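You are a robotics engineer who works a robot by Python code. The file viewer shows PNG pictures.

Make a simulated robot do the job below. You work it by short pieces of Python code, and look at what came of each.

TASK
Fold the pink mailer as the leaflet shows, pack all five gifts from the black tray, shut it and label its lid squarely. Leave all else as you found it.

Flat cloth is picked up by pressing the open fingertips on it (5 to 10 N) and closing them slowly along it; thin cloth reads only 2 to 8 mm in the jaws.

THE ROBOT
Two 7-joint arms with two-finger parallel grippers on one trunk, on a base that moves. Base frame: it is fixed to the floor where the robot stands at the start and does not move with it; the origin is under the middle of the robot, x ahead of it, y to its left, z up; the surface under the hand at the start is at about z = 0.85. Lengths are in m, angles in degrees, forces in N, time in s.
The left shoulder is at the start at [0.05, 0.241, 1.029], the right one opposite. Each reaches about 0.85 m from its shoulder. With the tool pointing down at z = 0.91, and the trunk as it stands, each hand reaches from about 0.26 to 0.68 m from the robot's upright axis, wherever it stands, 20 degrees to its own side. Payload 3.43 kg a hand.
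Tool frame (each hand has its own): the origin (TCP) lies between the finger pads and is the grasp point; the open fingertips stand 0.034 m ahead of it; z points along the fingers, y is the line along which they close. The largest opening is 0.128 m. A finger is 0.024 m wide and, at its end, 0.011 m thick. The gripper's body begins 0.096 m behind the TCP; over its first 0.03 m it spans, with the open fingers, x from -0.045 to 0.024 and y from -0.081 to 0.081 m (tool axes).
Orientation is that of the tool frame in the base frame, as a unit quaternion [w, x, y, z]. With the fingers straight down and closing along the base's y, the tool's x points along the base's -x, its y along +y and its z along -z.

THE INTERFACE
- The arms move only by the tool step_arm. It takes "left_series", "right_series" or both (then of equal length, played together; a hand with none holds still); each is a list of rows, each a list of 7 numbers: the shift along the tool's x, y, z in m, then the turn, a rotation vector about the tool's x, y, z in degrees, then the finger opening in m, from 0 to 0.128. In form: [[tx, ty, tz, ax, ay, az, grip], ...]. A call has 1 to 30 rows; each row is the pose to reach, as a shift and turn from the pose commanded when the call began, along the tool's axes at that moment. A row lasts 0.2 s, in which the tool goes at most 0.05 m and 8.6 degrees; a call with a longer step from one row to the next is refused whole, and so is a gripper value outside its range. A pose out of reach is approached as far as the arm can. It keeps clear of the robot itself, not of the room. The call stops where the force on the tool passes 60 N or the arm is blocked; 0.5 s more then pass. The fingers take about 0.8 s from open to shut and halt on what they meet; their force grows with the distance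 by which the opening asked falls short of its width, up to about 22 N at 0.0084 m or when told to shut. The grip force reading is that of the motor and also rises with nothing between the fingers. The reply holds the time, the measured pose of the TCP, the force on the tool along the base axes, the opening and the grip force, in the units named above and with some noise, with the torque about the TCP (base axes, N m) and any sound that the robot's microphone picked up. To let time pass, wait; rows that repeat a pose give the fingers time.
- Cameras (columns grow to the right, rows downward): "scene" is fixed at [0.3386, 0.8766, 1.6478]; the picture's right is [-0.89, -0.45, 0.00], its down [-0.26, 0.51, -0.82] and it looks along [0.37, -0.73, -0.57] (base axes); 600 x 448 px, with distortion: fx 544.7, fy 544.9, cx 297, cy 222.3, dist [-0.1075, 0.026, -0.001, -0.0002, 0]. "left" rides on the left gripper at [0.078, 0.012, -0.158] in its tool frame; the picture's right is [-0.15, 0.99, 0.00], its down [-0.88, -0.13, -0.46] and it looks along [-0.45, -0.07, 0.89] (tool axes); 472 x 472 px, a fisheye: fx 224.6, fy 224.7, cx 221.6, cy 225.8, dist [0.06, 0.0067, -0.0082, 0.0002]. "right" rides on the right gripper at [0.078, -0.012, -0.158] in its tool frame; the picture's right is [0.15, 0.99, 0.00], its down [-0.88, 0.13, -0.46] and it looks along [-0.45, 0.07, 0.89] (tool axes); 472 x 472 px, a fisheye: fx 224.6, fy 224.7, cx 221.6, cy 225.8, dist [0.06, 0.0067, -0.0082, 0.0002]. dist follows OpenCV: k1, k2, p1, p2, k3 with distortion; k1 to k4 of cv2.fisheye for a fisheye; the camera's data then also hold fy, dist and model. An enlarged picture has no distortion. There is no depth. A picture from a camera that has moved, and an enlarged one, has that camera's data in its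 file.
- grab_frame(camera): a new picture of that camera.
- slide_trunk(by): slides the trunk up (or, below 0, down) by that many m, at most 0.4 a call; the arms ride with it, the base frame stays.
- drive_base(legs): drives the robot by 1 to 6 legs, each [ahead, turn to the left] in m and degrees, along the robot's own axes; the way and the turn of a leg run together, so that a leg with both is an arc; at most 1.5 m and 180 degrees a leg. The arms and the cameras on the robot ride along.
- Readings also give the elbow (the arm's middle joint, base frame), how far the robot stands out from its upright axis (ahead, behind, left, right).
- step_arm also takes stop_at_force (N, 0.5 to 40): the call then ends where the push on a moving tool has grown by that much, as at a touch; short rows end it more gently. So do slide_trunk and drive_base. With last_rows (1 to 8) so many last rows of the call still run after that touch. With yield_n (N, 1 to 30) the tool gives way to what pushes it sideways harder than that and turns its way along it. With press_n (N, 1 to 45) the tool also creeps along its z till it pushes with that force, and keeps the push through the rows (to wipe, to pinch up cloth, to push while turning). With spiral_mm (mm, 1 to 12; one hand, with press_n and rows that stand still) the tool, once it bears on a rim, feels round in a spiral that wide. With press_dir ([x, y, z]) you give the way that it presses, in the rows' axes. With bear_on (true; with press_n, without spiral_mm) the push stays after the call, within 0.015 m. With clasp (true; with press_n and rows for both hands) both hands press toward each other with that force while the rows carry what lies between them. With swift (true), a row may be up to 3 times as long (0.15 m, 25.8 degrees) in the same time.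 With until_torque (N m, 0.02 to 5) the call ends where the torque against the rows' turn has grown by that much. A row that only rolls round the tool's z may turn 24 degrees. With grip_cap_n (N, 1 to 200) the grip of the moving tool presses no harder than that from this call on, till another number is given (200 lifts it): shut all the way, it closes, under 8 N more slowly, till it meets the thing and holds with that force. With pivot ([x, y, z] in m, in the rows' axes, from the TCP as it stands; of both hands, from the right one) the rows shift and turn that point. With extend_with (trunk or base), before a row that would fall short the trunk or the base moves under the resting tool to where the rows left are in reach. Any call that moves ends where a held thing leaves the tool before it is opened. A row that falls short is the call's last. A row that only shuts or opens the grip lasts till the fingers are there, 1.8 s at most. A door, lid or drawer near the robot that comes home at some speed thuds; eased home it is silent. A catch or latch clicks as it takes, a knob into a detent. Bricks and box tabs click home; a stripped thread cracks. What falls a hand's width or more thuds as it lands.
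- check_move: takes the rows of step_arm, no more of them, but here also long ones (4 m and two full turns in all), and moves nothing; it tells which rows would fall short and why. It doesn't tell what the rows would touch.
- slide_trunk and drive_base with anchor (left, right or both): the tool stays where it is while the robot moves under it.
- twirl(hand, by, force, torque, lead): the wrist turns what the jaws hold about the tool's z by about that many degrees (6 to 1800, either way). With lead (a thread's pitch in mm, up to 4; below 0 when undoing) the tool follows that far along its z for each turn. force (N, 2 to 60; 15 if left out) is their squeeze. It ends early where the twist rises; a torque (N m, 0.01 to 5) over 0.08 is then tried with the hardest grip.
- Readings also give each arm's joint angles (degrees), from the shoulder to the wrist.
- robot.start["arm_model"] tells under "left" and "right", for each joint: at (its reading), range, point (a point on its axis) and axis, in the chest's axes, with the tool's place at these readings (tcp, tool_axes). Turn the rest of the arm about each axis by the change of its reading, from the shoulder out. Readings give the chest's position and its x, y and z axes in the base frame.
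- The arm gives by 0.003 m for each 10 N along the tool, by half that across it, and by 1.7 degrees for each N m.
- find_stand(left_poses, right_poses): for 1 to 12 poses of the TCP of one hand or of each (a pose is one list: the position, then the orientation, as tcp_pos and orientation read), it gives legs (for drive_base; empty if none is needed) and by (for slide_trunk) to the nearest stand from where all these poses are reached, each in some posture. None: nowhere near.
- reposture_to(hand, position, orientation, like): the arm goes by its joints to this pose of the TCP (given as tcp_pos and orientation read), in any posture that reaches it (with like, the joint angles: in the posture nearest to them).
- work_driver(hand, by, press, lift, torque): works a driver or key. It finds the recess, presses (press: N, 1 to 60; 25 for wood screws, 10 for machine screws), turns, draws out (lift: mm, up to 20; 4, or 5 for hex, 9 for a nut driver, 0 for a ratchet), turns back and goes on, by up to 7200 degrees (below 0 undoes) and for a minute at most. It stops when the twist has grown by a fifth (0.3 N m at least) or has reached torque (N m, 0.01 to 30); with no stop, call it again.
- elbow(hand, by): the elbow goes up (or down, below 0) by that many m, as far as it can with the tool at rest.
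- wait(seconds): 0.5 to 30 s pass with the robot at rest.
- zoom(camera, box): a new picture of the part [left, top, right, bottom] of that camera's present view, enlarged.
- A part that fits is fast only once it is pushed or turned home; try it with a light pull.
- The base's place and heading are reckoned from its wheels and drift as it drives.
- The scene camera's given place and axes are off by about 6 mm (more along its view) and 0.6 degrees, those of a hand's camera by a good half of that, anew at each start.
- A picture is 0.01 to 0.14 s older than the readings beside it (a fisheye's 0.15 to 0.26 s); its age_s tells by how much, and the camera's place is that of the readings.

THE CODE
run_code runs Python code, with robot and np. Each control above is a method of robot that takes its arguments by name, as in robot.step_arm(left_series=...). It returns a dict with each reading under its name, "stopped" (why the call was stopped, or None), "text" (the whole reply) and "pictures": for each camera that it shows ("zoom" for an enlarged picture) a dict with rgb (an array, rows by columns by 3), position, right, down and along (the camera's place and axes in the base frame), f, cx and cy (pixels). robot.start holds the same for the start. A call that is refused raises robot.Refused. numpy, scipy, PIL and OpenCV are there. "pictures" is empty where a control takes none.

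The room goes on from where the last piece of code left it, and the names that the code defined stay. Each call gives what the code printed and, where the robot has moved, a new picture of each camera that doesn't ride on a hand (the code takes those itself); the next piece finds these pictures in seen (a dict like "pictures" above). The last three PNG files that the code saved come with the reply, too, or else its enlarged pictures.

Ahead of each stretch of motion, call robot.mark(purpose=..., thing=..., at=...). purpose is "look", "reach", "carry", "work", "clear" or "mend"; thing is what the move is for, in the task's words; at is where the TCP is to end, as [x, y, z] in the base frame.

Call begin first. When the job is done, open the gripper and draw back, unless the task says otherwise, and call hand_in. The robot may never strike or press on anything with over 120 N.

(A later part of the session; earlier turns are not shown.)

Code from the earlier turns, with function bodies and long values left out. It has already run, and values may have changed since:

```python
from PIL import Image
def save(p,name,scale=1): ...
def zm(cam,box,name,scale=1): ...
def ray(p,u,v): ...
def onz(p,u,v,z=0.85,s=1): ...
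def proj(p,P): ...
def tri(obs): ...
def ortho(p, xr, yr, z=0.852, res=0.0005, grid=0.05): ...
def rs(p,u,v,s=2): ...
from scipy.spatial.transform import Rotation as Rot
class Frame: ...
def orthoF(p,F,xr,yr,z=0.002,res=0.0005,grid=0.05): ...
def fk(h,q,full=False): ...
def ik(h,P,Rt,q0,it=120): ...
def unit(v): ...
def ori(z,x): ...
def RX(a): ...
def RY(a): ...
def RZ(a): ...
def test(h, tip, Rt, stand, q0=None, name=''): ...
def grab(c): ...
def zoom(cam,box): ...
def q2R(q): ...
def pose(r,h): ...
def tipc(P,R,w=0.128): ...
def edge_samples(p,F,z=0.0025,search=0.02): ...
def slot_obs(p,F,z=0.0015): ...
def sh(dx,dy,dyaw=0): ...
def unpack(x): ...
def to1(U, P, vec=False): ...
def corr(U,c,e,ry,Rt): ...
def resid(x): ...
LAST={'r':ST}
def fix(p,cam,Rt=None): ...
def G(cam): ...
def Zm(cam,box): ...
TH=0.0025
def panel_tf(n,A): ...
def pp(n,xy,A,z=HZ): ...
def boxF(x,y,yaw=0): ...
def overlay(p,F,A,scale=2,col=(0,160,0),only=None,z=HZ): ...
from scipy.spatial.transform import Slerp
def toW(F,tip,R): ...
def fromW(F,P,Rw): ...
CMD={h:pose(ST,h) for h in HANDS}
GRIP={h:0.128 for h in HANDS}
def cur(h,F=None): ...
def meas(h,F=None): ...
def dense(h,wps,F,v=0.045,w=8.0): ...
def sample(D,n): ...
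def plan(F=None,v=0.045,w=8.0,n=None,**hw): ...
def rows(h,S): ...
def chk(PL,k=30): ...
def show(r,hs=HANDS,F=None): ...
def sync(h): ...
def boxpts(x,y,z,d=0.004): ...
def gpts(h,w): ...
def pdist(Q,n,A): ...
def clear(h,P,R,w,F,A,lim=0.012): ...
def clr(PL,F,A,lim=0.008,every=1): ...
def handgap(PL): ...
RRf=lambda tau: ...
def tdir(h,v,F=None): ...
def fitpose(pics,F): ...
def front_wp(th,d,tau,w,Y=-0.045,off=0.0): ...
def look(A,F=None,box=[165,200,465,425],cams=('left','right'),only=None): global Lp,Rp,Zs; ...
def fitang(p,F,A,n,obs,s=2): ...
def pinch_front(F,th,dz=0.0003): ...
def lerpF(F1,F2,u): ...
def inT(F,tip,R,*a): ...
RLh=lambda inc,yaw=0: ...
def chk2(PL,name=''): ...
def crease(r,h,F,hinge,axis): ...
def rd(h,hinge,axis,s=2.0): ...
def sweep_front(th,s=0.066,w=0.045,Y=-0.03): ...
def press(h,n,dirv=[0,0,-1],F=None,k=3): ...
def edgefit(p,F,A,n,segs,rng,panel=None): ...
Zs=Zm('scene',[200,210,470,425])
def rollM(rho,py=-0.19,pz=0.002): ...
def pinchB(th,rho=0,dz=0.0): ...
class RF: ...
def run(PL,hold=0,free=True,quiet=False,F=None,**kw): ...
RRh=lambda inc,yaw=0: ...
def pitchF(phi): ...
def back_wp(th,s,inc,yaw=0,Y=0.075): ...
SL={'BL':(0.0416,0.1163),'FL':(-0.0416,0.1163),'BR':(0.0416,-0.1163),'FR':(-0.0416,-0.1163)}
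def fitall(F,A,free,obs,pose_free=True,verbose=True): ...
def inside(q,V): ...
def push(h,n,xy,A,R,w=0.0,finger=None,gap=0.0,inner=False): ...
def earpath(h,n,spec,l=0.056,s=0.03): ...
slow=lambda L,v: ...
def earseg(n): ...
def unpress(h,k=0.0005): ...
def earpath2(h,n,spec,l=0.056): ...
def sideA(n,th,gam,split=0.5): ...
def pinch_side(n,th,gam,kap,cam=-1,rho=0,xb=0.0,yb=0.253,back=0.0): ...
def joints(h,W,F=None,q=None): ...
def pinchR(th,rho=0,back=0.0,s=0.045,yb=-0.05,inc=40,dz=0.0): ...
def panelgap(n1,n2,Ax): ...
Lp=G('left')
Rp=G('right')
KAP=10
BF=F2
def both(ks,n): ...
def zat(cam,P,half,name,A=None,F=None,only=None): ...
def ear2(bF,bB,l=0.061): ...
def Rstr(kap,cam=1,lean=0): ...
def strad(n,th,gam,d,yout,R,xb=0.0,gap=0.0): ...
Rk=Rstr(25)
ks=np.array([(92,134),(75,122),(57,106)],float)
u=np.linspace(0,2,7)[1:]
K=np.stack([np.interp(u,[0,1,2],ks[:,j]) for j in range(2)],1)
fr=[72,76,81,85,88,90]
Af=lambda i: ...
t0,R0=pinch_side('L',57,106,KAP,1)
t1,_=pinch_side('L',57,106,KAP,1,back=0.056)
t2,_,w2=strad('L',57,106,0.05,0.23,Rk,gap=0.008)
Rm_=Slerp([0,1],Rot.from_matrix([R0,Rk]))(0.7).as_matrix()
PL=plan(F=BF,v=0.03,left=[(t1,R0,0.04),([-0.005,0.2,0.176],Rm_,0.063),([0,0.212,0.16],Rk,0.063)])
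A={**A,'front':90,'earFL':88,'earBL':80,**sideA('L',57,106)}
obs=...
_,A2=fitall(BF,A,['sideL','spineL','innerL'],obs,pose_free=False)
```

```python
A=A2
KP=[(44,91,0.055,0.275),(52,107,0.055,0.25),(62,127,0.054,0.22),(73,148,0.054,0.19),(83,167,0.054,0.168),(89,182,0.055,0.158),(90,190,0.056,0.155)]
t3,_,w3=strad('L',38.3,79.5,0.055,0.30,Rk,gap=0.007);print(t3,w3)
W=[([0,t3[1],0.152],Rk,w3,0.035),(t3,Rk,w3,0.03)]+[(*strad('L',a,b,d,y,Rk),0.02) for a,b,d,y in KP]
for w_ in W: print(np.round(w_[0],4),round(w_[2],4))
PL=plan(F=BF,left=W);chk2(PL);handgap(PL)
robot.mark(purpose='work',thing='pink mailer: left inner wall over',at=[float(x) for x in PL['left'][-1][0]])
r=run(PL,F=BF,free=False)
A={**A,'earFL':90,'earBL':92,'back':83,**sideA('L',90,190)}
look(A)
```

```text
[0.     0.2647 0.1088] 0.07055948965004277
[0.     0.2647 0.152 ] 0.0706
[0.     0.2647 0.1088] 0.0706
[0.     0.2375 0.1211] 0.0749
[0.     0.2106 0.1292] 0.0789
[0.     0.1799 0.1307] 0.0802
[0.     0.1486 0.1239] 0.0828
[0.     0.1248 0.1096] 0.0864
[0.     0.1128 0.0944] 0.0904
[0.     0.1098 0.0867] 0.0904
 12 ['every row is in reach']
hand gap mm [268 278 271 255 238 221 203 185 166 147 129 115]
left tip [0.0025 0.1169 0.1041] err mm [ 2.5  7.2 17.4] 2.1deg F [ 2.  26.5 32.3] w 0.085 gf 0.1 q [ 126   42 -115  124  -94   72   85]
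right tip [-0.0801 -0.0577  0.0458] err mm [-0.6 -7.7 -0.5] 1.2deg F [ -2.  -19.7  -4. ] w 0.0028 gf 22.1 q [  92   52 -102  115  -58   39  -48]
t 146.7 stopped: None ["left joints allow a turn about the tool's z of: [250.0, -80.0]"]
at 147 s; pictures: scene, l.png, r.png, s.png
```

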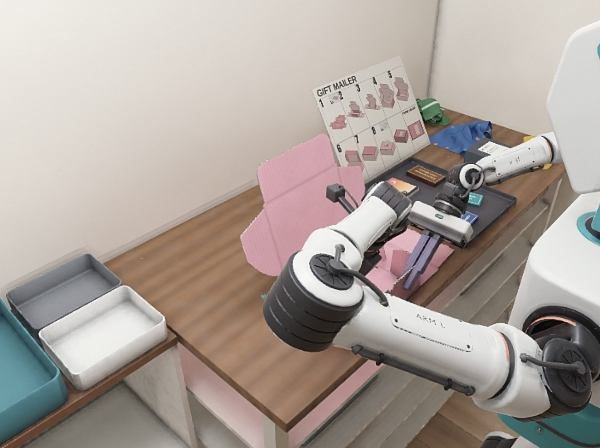

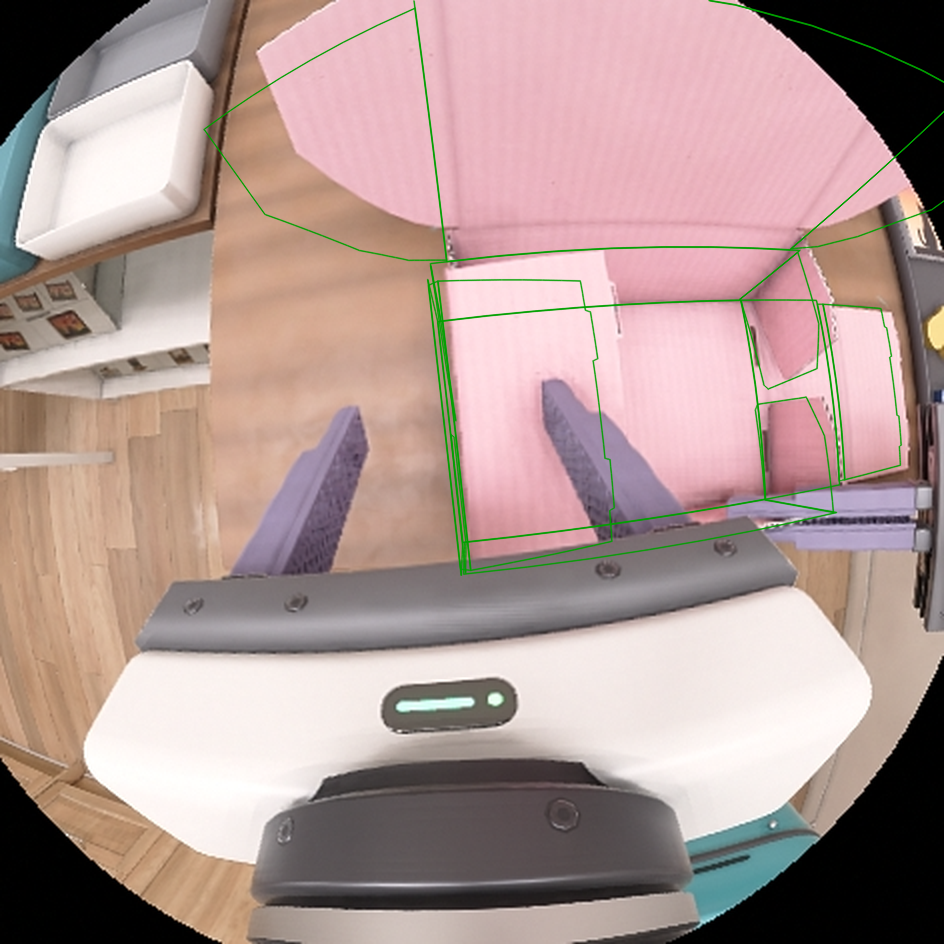

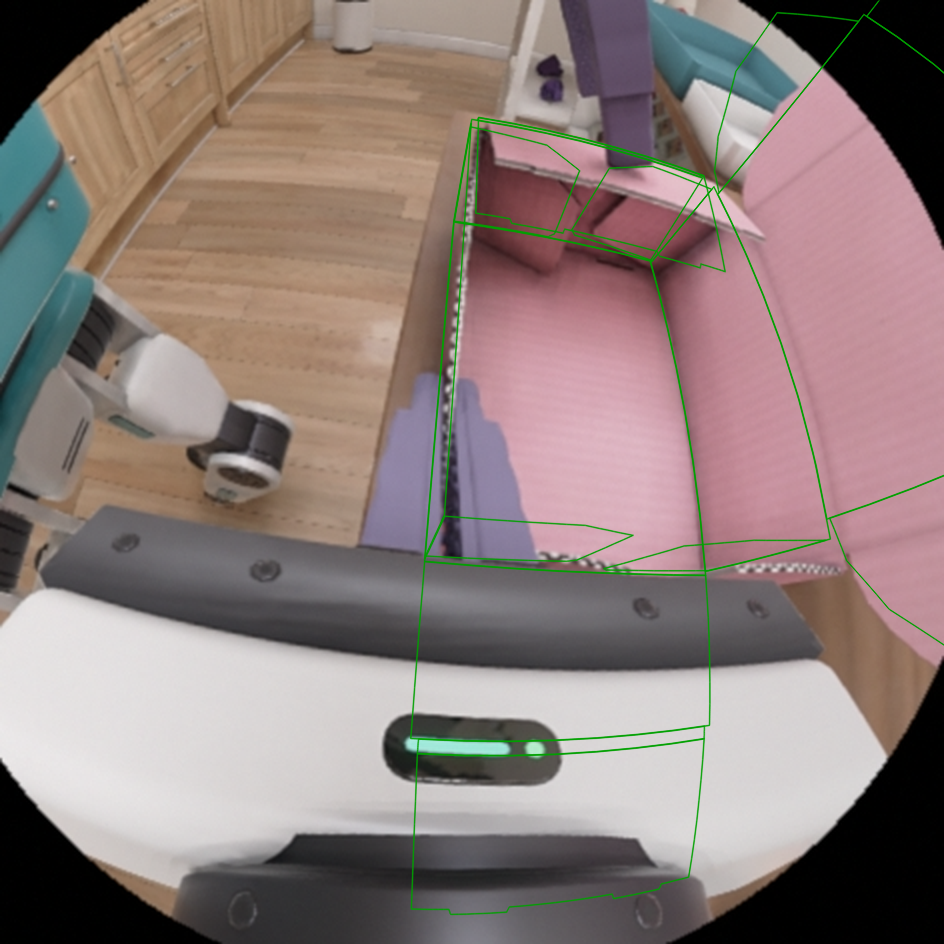

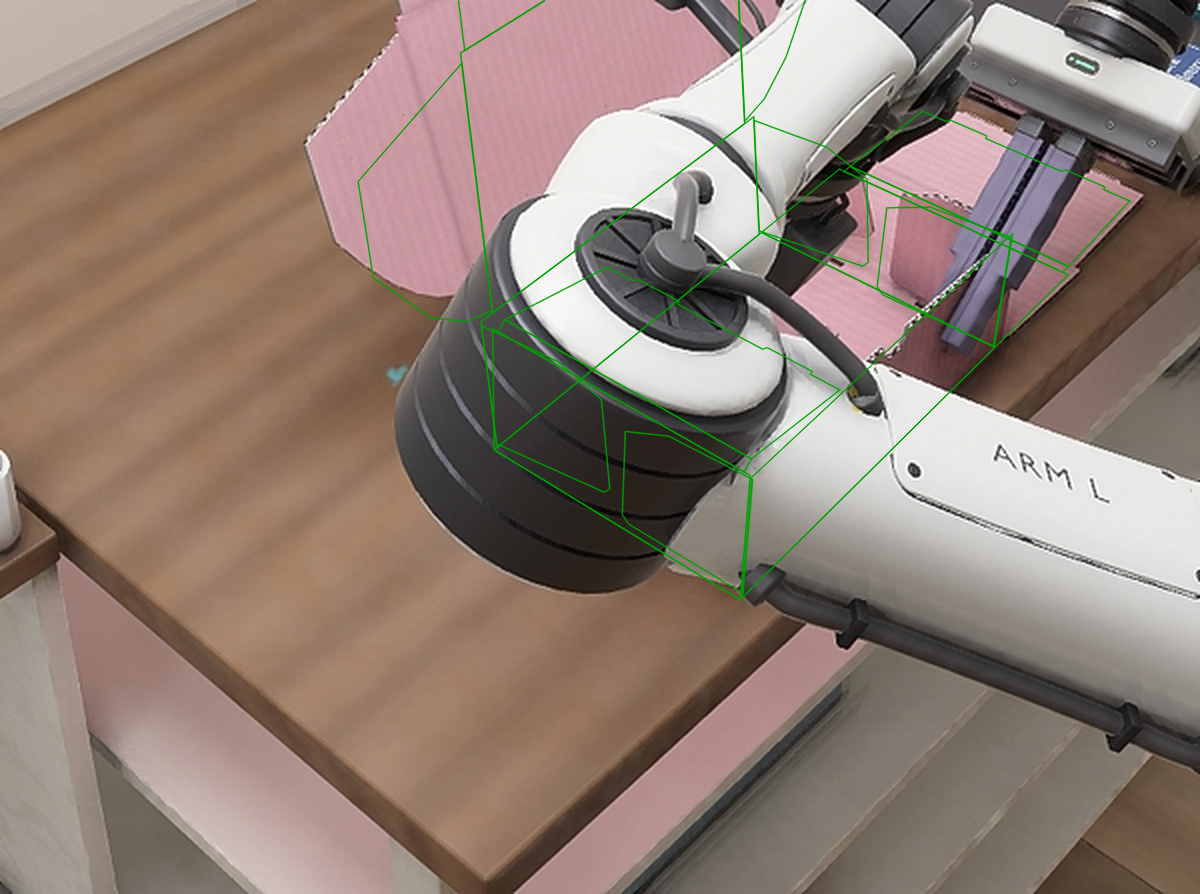

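```python
z1=Zm('right',[220,45,390,160]);Image.fromarray(z1['rgb']).resize((z1['rgb'].shape[1]*2,z1['rgb'].shape[0]*2),Image.LANCZOS).save('a.png')
z2=Zm('left',[190,95,330,200]);Image.fromarray(z2['rgb']).resize((z2['rgb'].shape[1]*2,z2['rgb'].shape[0]*2),Image.LANCZOS).save('b.png')
z3=Zm('left',[200,220,300,300]);Image.fromarray(z3['rgb']).resize((z3['rgb'].shape[1]*2,z3['rgb'].shape[0]*2),Image.LANCZOS).save('c.png')
print(z1['rgb'].shape,z2['rgb'].shape)
```

```text
(472, 472, 3) (472, 472, 3)
at 147 s; pictures: a.png, b.png, c.png
```

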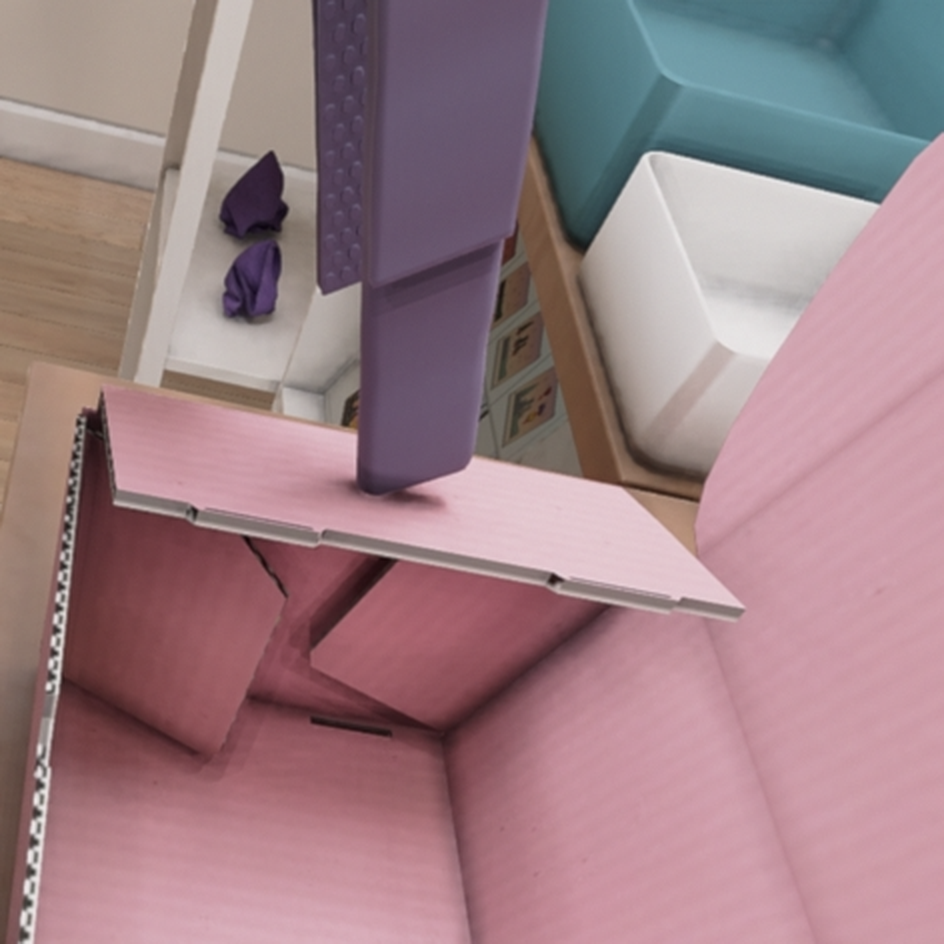

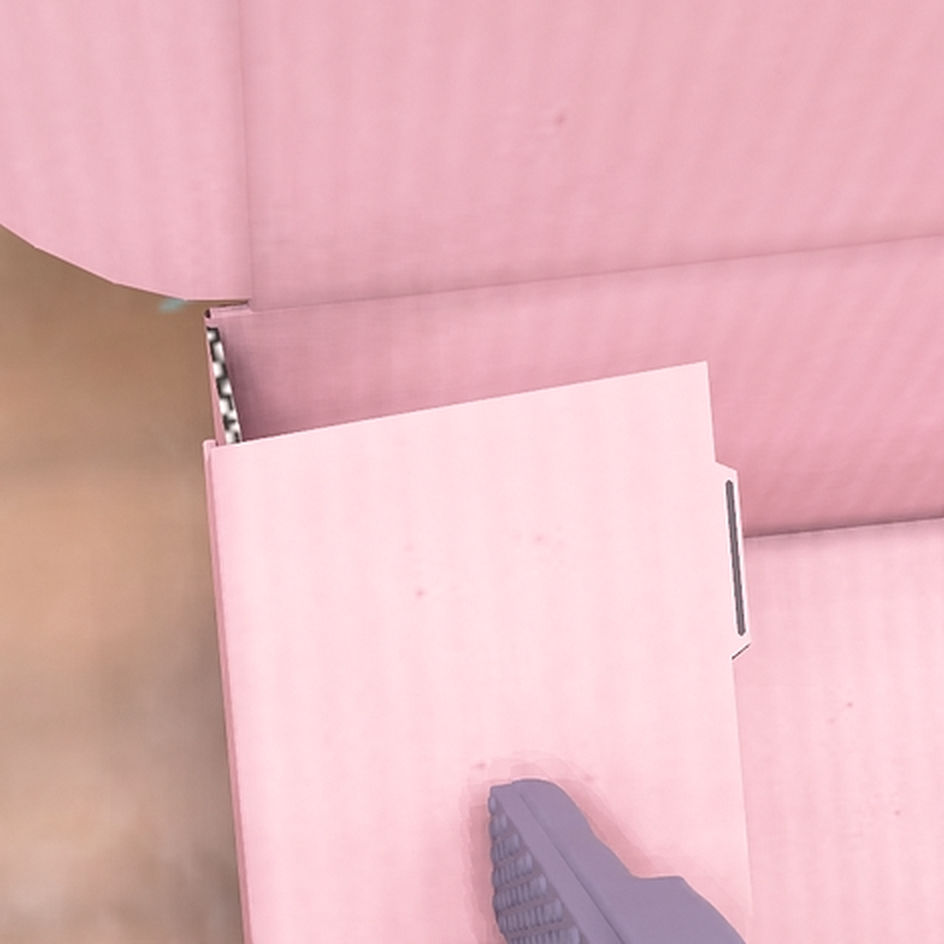

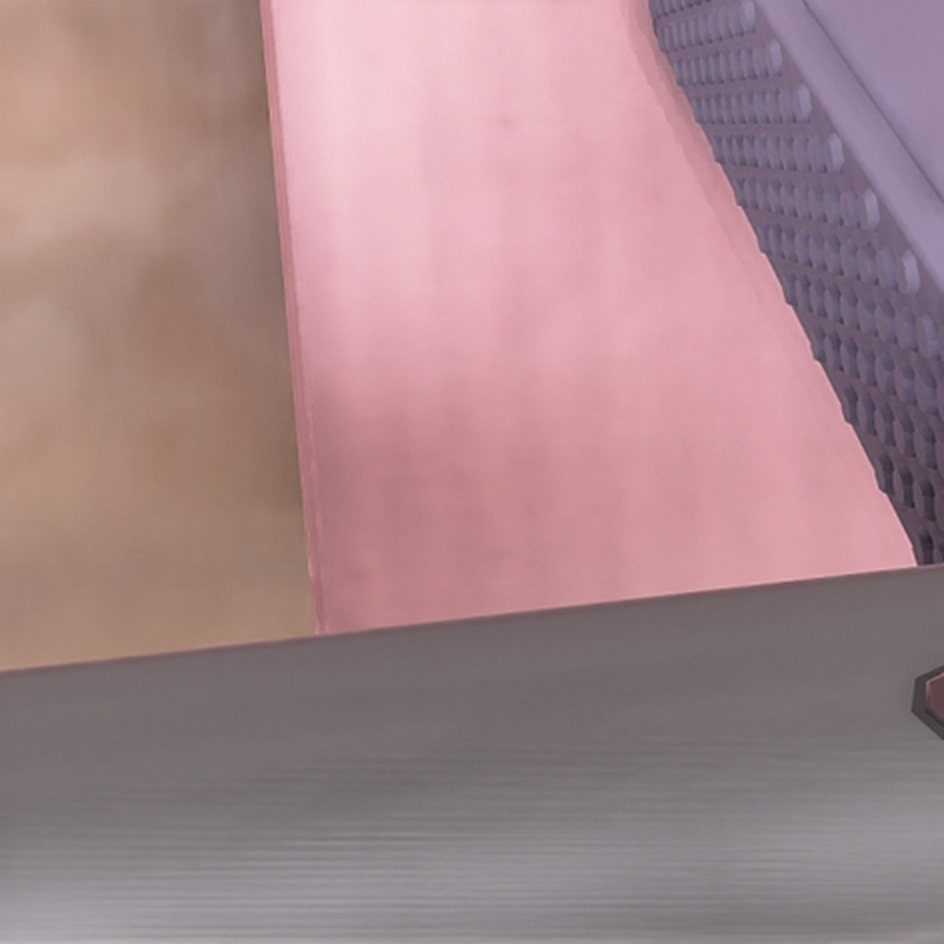

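```python
obs=[(z1,'innerL',(0.0735,0.293),(744,610),0),(z1,'innerL',(-0.0735,0.293),(114,492),0),(z1,'innerL',(0.076,0.212),(624,487),0),(z1,'innerL',(-0.076,0.212),(103,385),0),(z2,'innerL',(0.0735,0.293),(707,362),0),(z2,'innerL',(0.076,0.212),(214,447),0),(z1,'base',(0.0785,0.1185),(444,735),TH),(z1,'earFL',(-0.082,0.193),(205,757)),(z1,'earFL',(-0.143,0.194),(287,597)),(z1,'earBL',(0.082,0.193),(311,660)),(z2,'back',(0.1615,0.119),(210,316),TH),(z1,'base',(0.057,0.1163),(390,735),TH),(z1,'base',(0.0265,0.1163),(311,720),TH)]
F2,A2=fitall(BF,{**A,'back':70,'earFL':115,'earBL':105,**sideA('L',92,168)},['sideL','spineL','innerL','back','earFL','earBL'],obs)
t,R=meas('left',F2);w=LAST['r']['left_width'];c=t+R@np.array([-0.012,w/2+0.011,0]);Rp_,tt=panel_tf('innerL',A2);print((c-tt)@Rp_)
```

```text
pose [-0.0925 -0.0087  0.    ] 1.47 {'sideL': np.float64(86.4), 'spineL': np.float64(64.2), 'innerL': np.float64(15.9), 'back': np.float64(72.0), 'earFL': np.float64(117.7), 'earBL': np.float64(95.7)} res [ -3  -1  -2   0  -7  -1  -3   0   2  -4  -1  -2  -1  -3   7   0   0   2 -10   0   2  -2   0  -8   3  -6]
[-0.0112  0.2621  0.0016]
at 147 s; pictures: none, as the robot has not moved
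```

```python
t,R,w=strad('L',85,160,0.052,0.168,Rk);print(t,w)
PL=plan(F=BF,v=0.012,left=[(t,R,0.088)])
robot.mark(purpose='mend',thing='pink mailer: ease off the left inner wall',at=[float(x) for x in PL['left'][-1][0]])
r=run(PL,F=BF,free=False,hold=1)
A={**A,'back':70,'earFL':92,'earBL':90,**sideA('L',85,160)}
look(A)
z1=zat('right',[0,0.1,0.05],75,'a.png',A)
```

```text
[0.     0.1259 0.1159] 0.08427086332787082
left tip [-0.0017  0.1247  0.1178] err mm [-1.7 -1.2  1.9] 0.2deg F [0.3 0.2 0.9] w 0.0877 gf 0.1 q [ 128   44 -114  123  -90   74   80]
right tip [-0.0788 -0.0505  0.0489] err mm [ 0.7 -0.5  2.6] 0.2deg F [ 0.6 -0.5 -0.2] w 0.0026 gf 22.1 q [  91   50 -101  114  -58   40  -49]
t 148.4 stopped: None ["left joints allow a turn about the tool's z of: [250.0, -90.0]"]
at 148 s; pictures: scene, r.png, s.png, a.png
```

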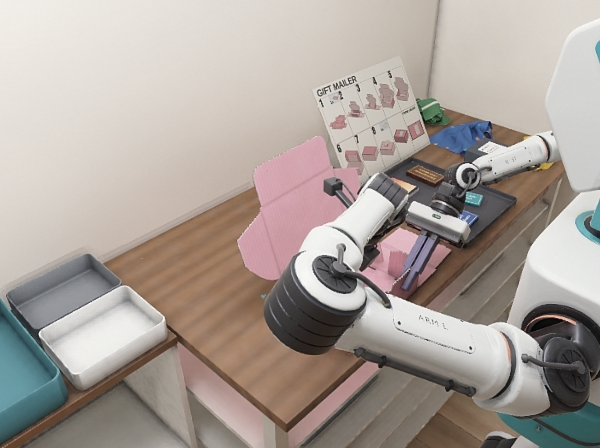

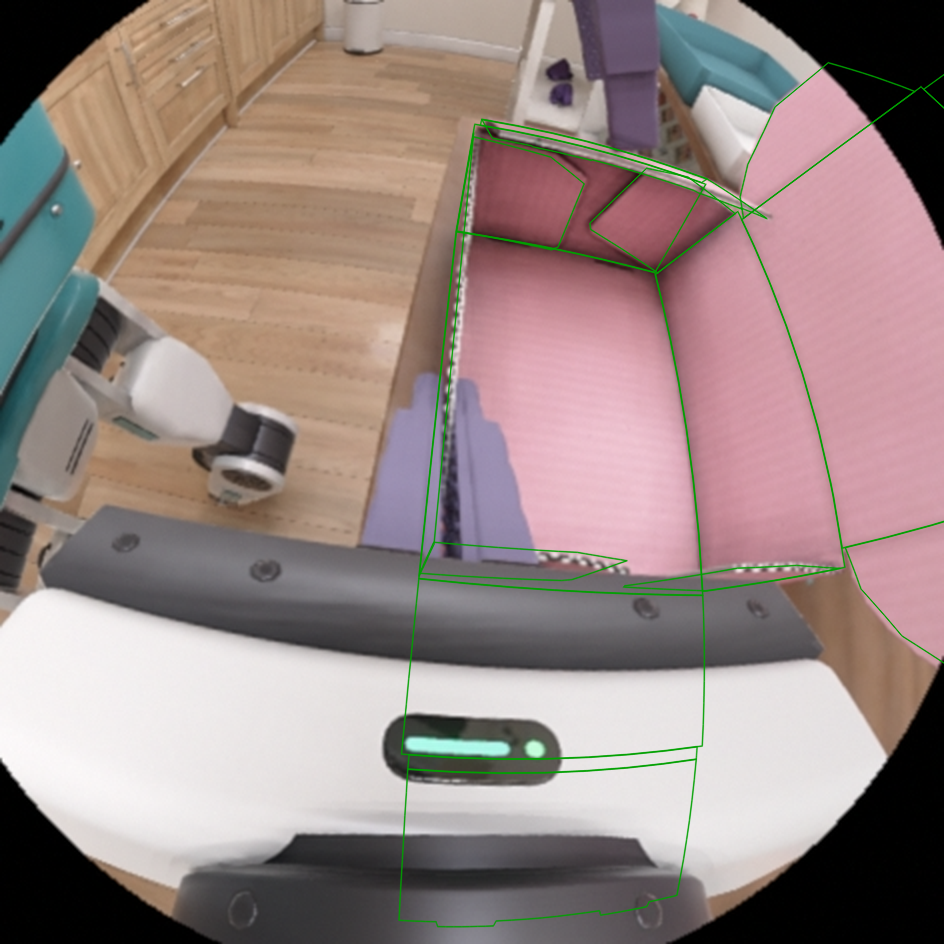

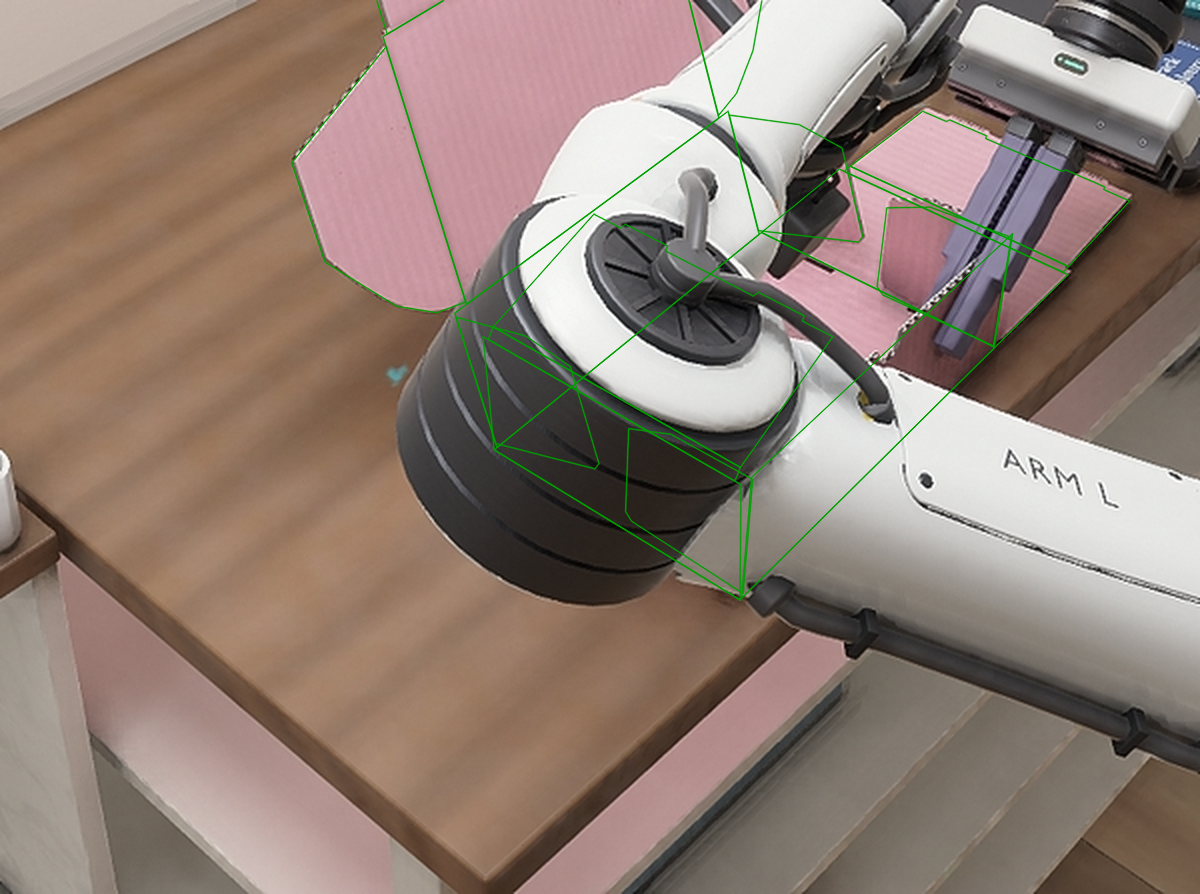

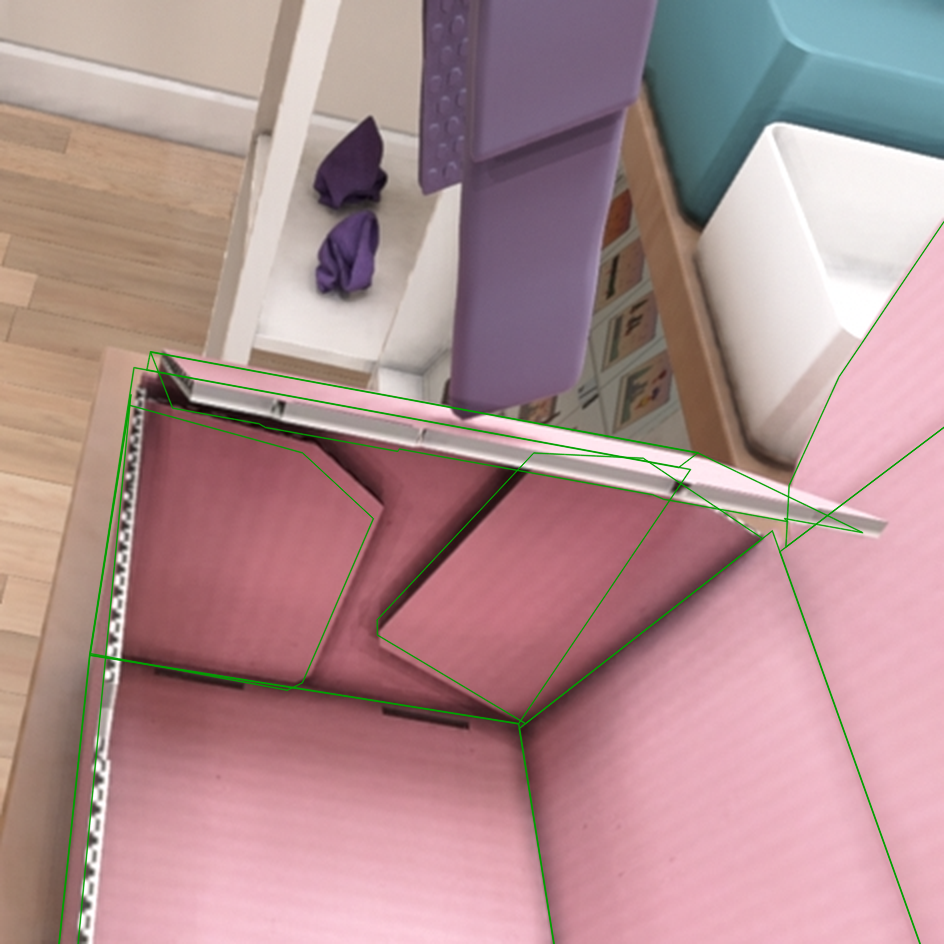

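```python
te,Re,we=ear2(14,20);print(te,we)
for b in [(14,20),(10,13),(6,7),(2,2)]: print(b,ear2(*b)[0],ear2(*b)[2],pp('earFR',[-0.0795-0.0705,-0.18],{'front':90-b[0],'earFR':90})[0],pp('earBR',[0.0795+0.0705,-0.18],{'back':90-b[1],'earBR':90})[0])
GR=GRIP['right'];GRIP['right']=0.028
PL=plan(F=BF,v=0.03,right=[([-0.084,-0.075,0.105],RRh(54),0.034),(te+[0,0,0.028],Re,we)])
GRIP['right']=GR
clr(PL,BF,{**A,'front':77},0.006);handgap(PL);chk2(PL);joints('right',[(te,Re),ear2(2,2)])
```

```text
[ 0.0045 -0.119   0.0864] 0.06565862457346004
(14, 20) [ 0.0045 -0.119   0.0864] 0.06565862457346004 [-0.0374 -0.119   0.0844] [ 0.0463 -0.119   0.0884]
(10, 13) [ 0.0021 -0.119   0.0825] 0.049591398971117015 [-0.0317 -0.119   0.0813] [ 0.0359 -0.119   0.0837]
(6, 7) [ 0.0007 -0.119   0.0782] 0.03574989450284714 [-0.0262 -0.119   0.0777] [ 0.0275 -0.119   0.0787]
(2, 2) [ 0.     -0.119   0.0738] 0.02399514813872296 [-0.021  -0.119   0.0738] [ 0.021  -0.119   0.0738]
right 0 ['f--front -1']
right 1 ['f--front 4']
hand gap mm [134 136 140 122 105  89  76]
 7 ['every row is in reach']
  q [108  24 -99  89 -73  84 -30] err 0.000 0.0 elbow [-0.24 -0.4   0.36] wrist [-0.09 -0.14  0.36]
  q [106  24 -99  91 -75  83 -28] err 0.000 0.0 elbow [-0.24 -0.4   0.35] wrist [-0.1  -0.14  0.34]
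at 148 s; pictures: scene
```

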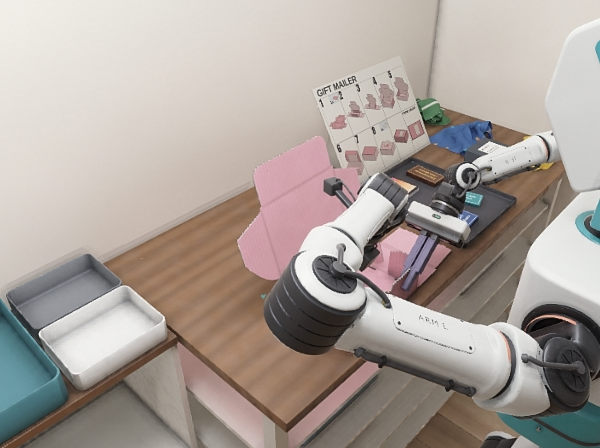

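```python
robot.mark(purpose='reach',thing='pink mailer: right ears (to hold front and back walls upright)',at=[float(x) for x in toW(BF,te,Re)[0]])
r=run({'right':[(*CMD['right'],0.028)]},quiet=True,free=False,F=BF)
PL=plan(F=BF,v=0.03,right=[([-0.084,-0.075,0.105],RRh(54),0.034),(te+[0,0,0.028],Re,we)])
r=run(PL,F=BF)
A={**A,'front':77}
look(A)
```

```text
left tip [-0.0017  0.1249  0.1176] err mm [-1.7 -1.   1.7] 0.2deg F [ 0.8 -0.   0.8] w 0.0877 gf 0.1 q [ 129   44 -114  123  -90   74   80]
right tip [ 0.0054 -0.1191  0.1148] err mm [ 0.3 -0.2  0.1] 0.4deg F [ 0.4 -0.6 -0.7] w 0.0658 gf 0.0 q [ 118   21 -109   87  -63   81  -34]
t 151.0 stopped: None ["right joints allow a turn about the tool's z of: [230.0, -140.0]"]
at 151 s; pictures: scene, l.png, r.png, s.png
```

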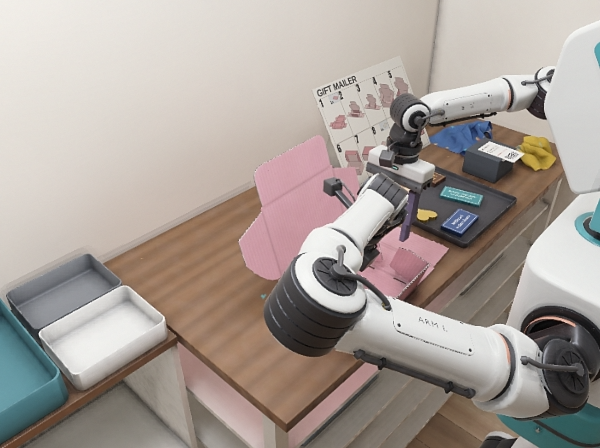

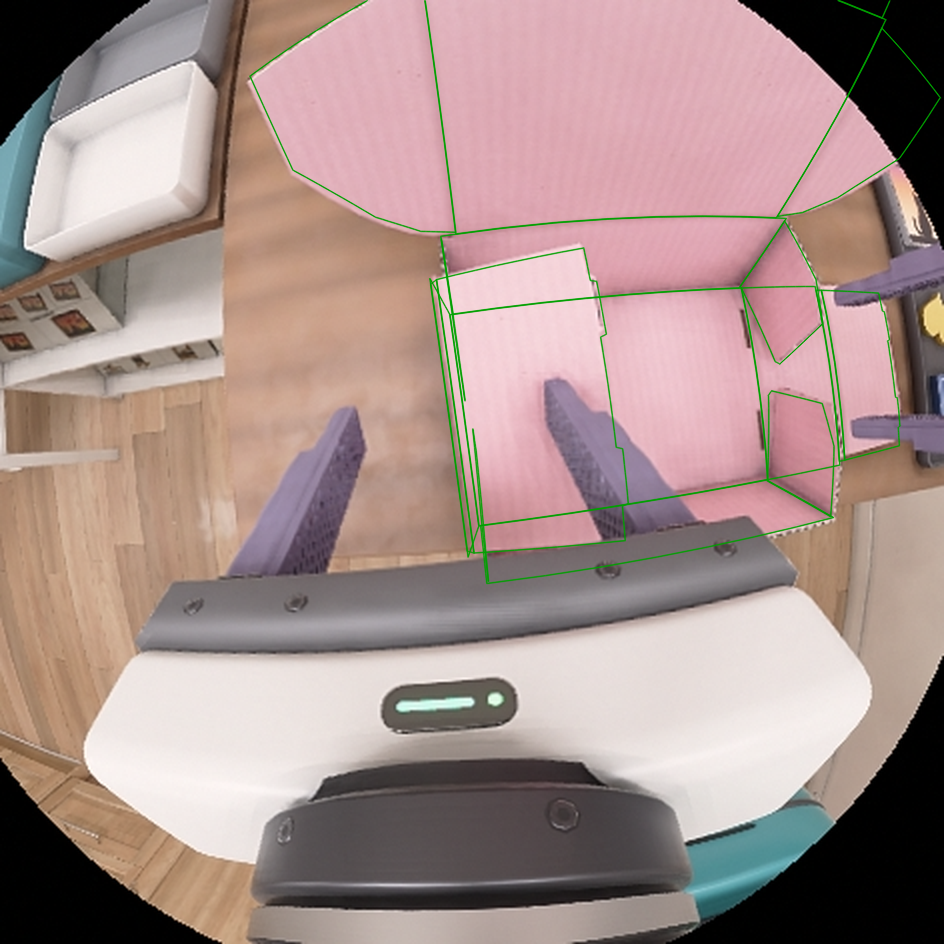

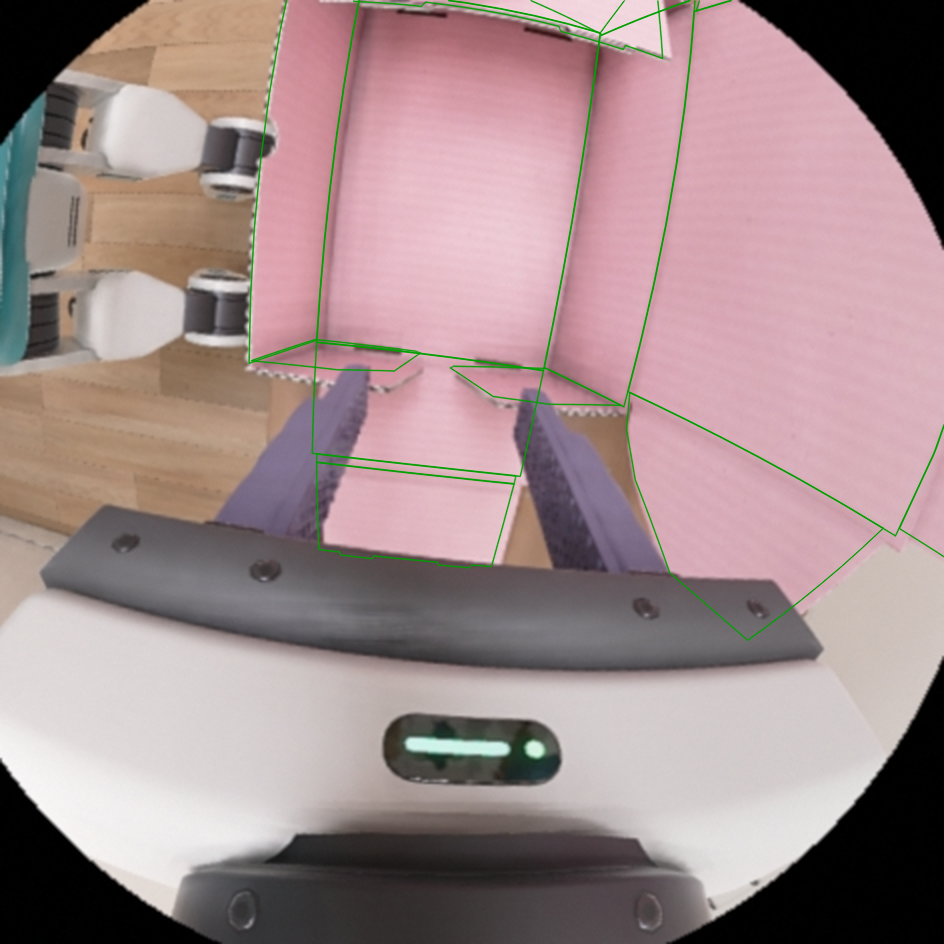

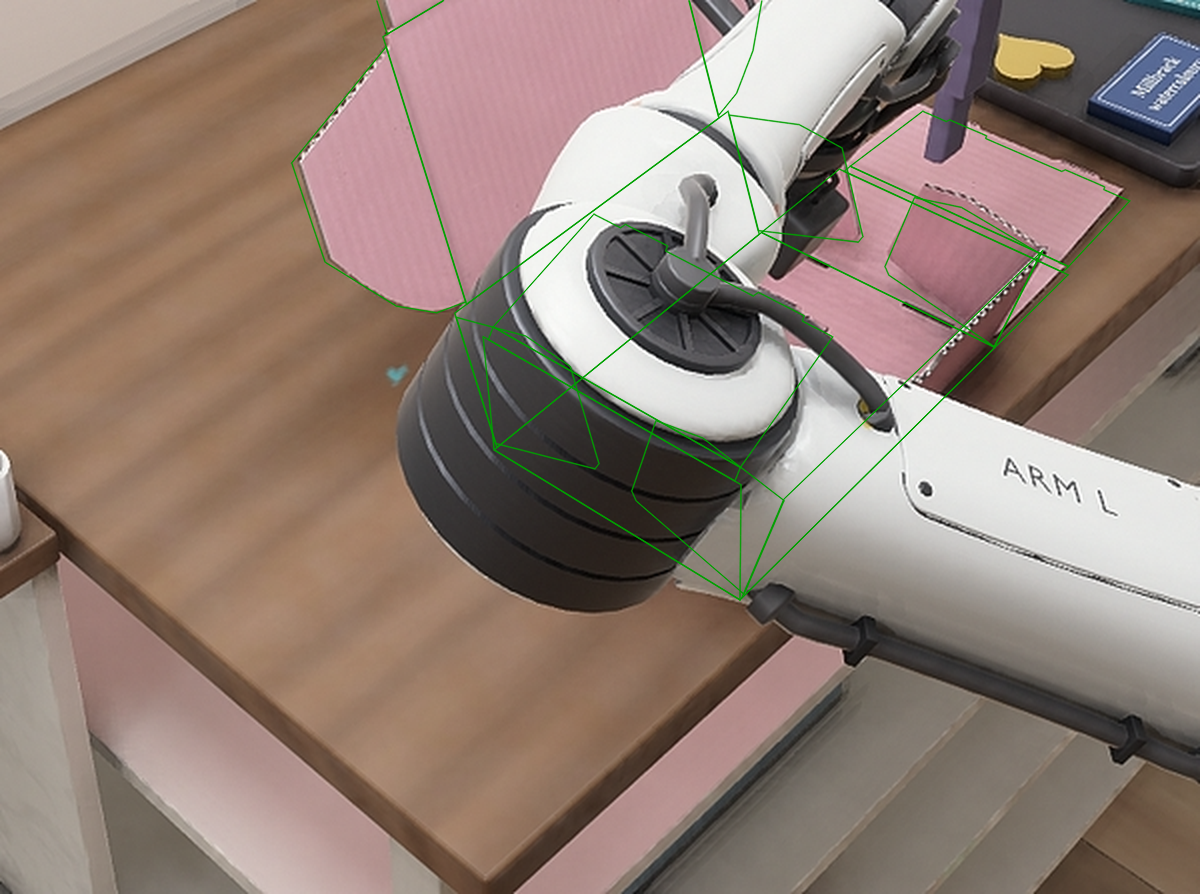

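```python
z1=zat('right',[0,-0.12,0.06],105,'a.png',A)
z2=zat('left',[0,-0.13,0.04],85,'b.png',A)
z3=zat('scene',[-0.04,-0.17,0.03],32,'c.png',A)
```

```text
at 151 s; pictures: a.png, b.png, c.png
```

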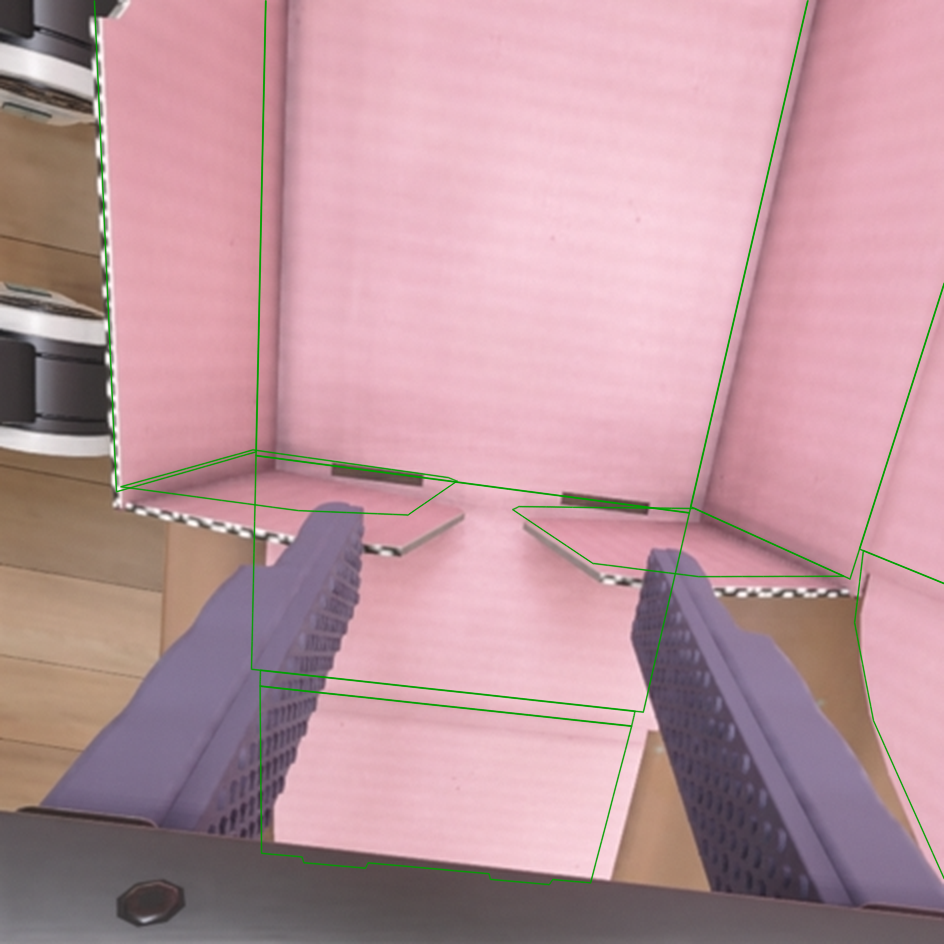

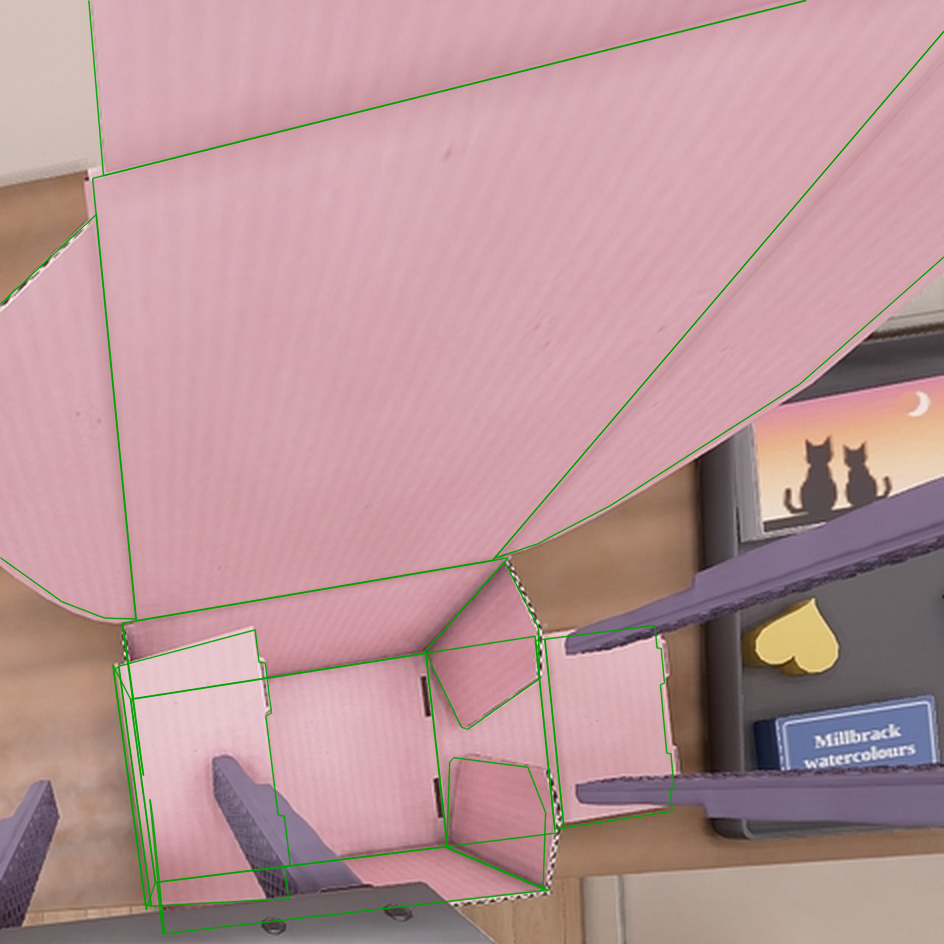

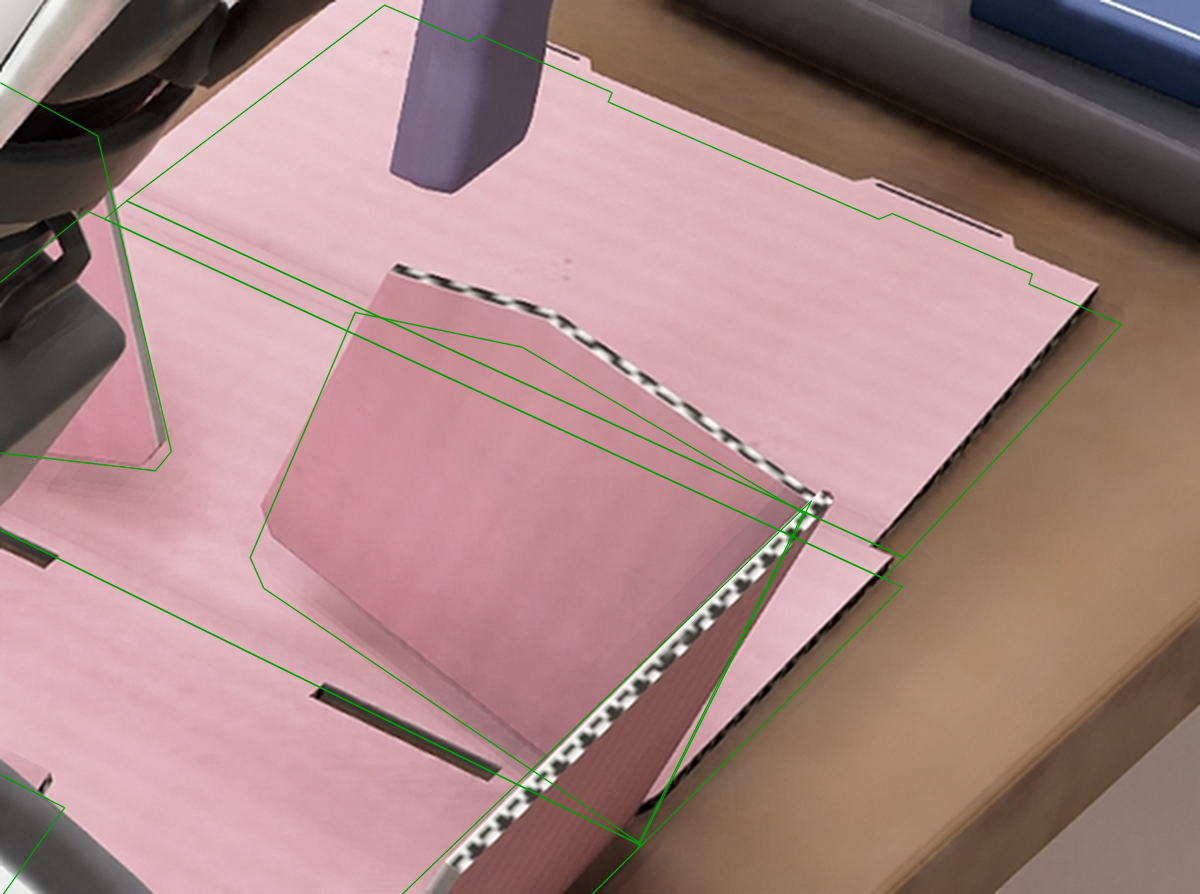

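```python
print(SL)
obs=[(z1,'base',(-0.0568,-0.1163),(332,470),TH),(z1,'base',(-0.0264,-0.1163),(423,480),TH),(z1,'base',(0.0264,-0.1163),(562,498),TH),(z1,'base',(0.0568,-0.1163),(649,509),TH),
(z1,'front',(-0.161,-0.12),(118,507)),(z1,'back',(0.1615,-0.119),(853,597)),(z1,'earFR',(-0.143,-0.194),(401,551)),(z1,'earBR',(0.143,-0.194),(602,579)),(z1,'earFR',(-0.086,-0.194),(464,516)),(z1,'earBR',(0.086,-0.194),(525,526)),
(z3,'base',(-0.0568,-0.1163),(495,775),TH),(z3,'base',(-0.0264,-0.1163),(317,690),TH),(z3,'innerR',(-0.0735,-0.293),(1098,285),TH),(z3,'sideR',(-0.0795,-0.205),(893,557),TH),(z3,'earFR',(-0.143,-0.194),(396,268)),(z3,'earFR',(-0.156,-0.168),(555,317)),(z3,'front',(-0.161,-0.12),(829,495)),
(z2,'base',(0.0568,-0.1163),(423,677),TH),(z2,'base',(0.0264,-0.1163),(428,716),TH),(z2,'base',(-0.0264,-0.1163),(436,779),TH),(z2,'base',(-0.0568,-0.1163),(440,817),TH),(z2,'back',(0.1615,0.119),(125,624)),(z2,'back',(0.1615,-0.119),(509,558)),(z2,'lid',(0.3135,0.11),(87,178)),(z2,'front',(-0.161,-0.12),(550,893)),
(Rp,'base',(-0.0568,0.1163),(399,10),TH),(Rp,'base',(-0.0264,0.1163),(447,15),TH),(Rp,'base',(0.0264,0.1163),(525,29),TH),(Rp,'base',(0.0568,0.1163),(571,37),TH)]
F2,A2=fitall(BF,A,['front','back','earFR','earBR'],obs)
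for l in (0.049,0.061,0.075):
    s=np.interp(l,[0.049,0.075],[0.0765,0.0635]);print(l,pp('earFR',[-0.0795-s,-0.119-l],A2)[0],pp('earBR',[0.0795+s,-0.119-l],A2)[0])
print(meas('right',F2)[0])
```

```text
{'BL': (0.0416, 0.1163), 'FL': (-0.0416, 0.1163), 'BR': (0.0416, -0.1163), 'FR': (-0.0416, -0.1163)}
pose [-0.0914 -0.0035  0.    ] 3.6 {'front': np.float64(73.2), 'back': np.float64(71.4), 'earFR': np.float64(87.7), 'earBR': np.float64(86.8)} res [ 1 -6 -5 -6  0 -6 -6 -7 -2  0  4 -8  0  1 -4  1 -2 -4 -4 -2 -7 -8  6 -3  2  6 -7 -3 -2 -2  2 -1  0  0  4 -2  3 -4  3 -2  3 -4  1 -3  4 -7 13 -1  3 -4 -3 -5 -4
 -5  0 -6 -1 -4]
0.049 [-0.0548 -0.121   0.0887] [ 0.0575 -0.1217  0.0894]
0.061 [-0.0416 -0.1215  0.0864] [ 0.0442 -0.1224  0.0875]
0.075 [-0.0262 -0.122   0.0837] [ 0.0288 -0.1232  0.0853]
[ 0.0008 -0.1154  0.1148]
at 151 s; pictures: none, as the robot has not moved
```

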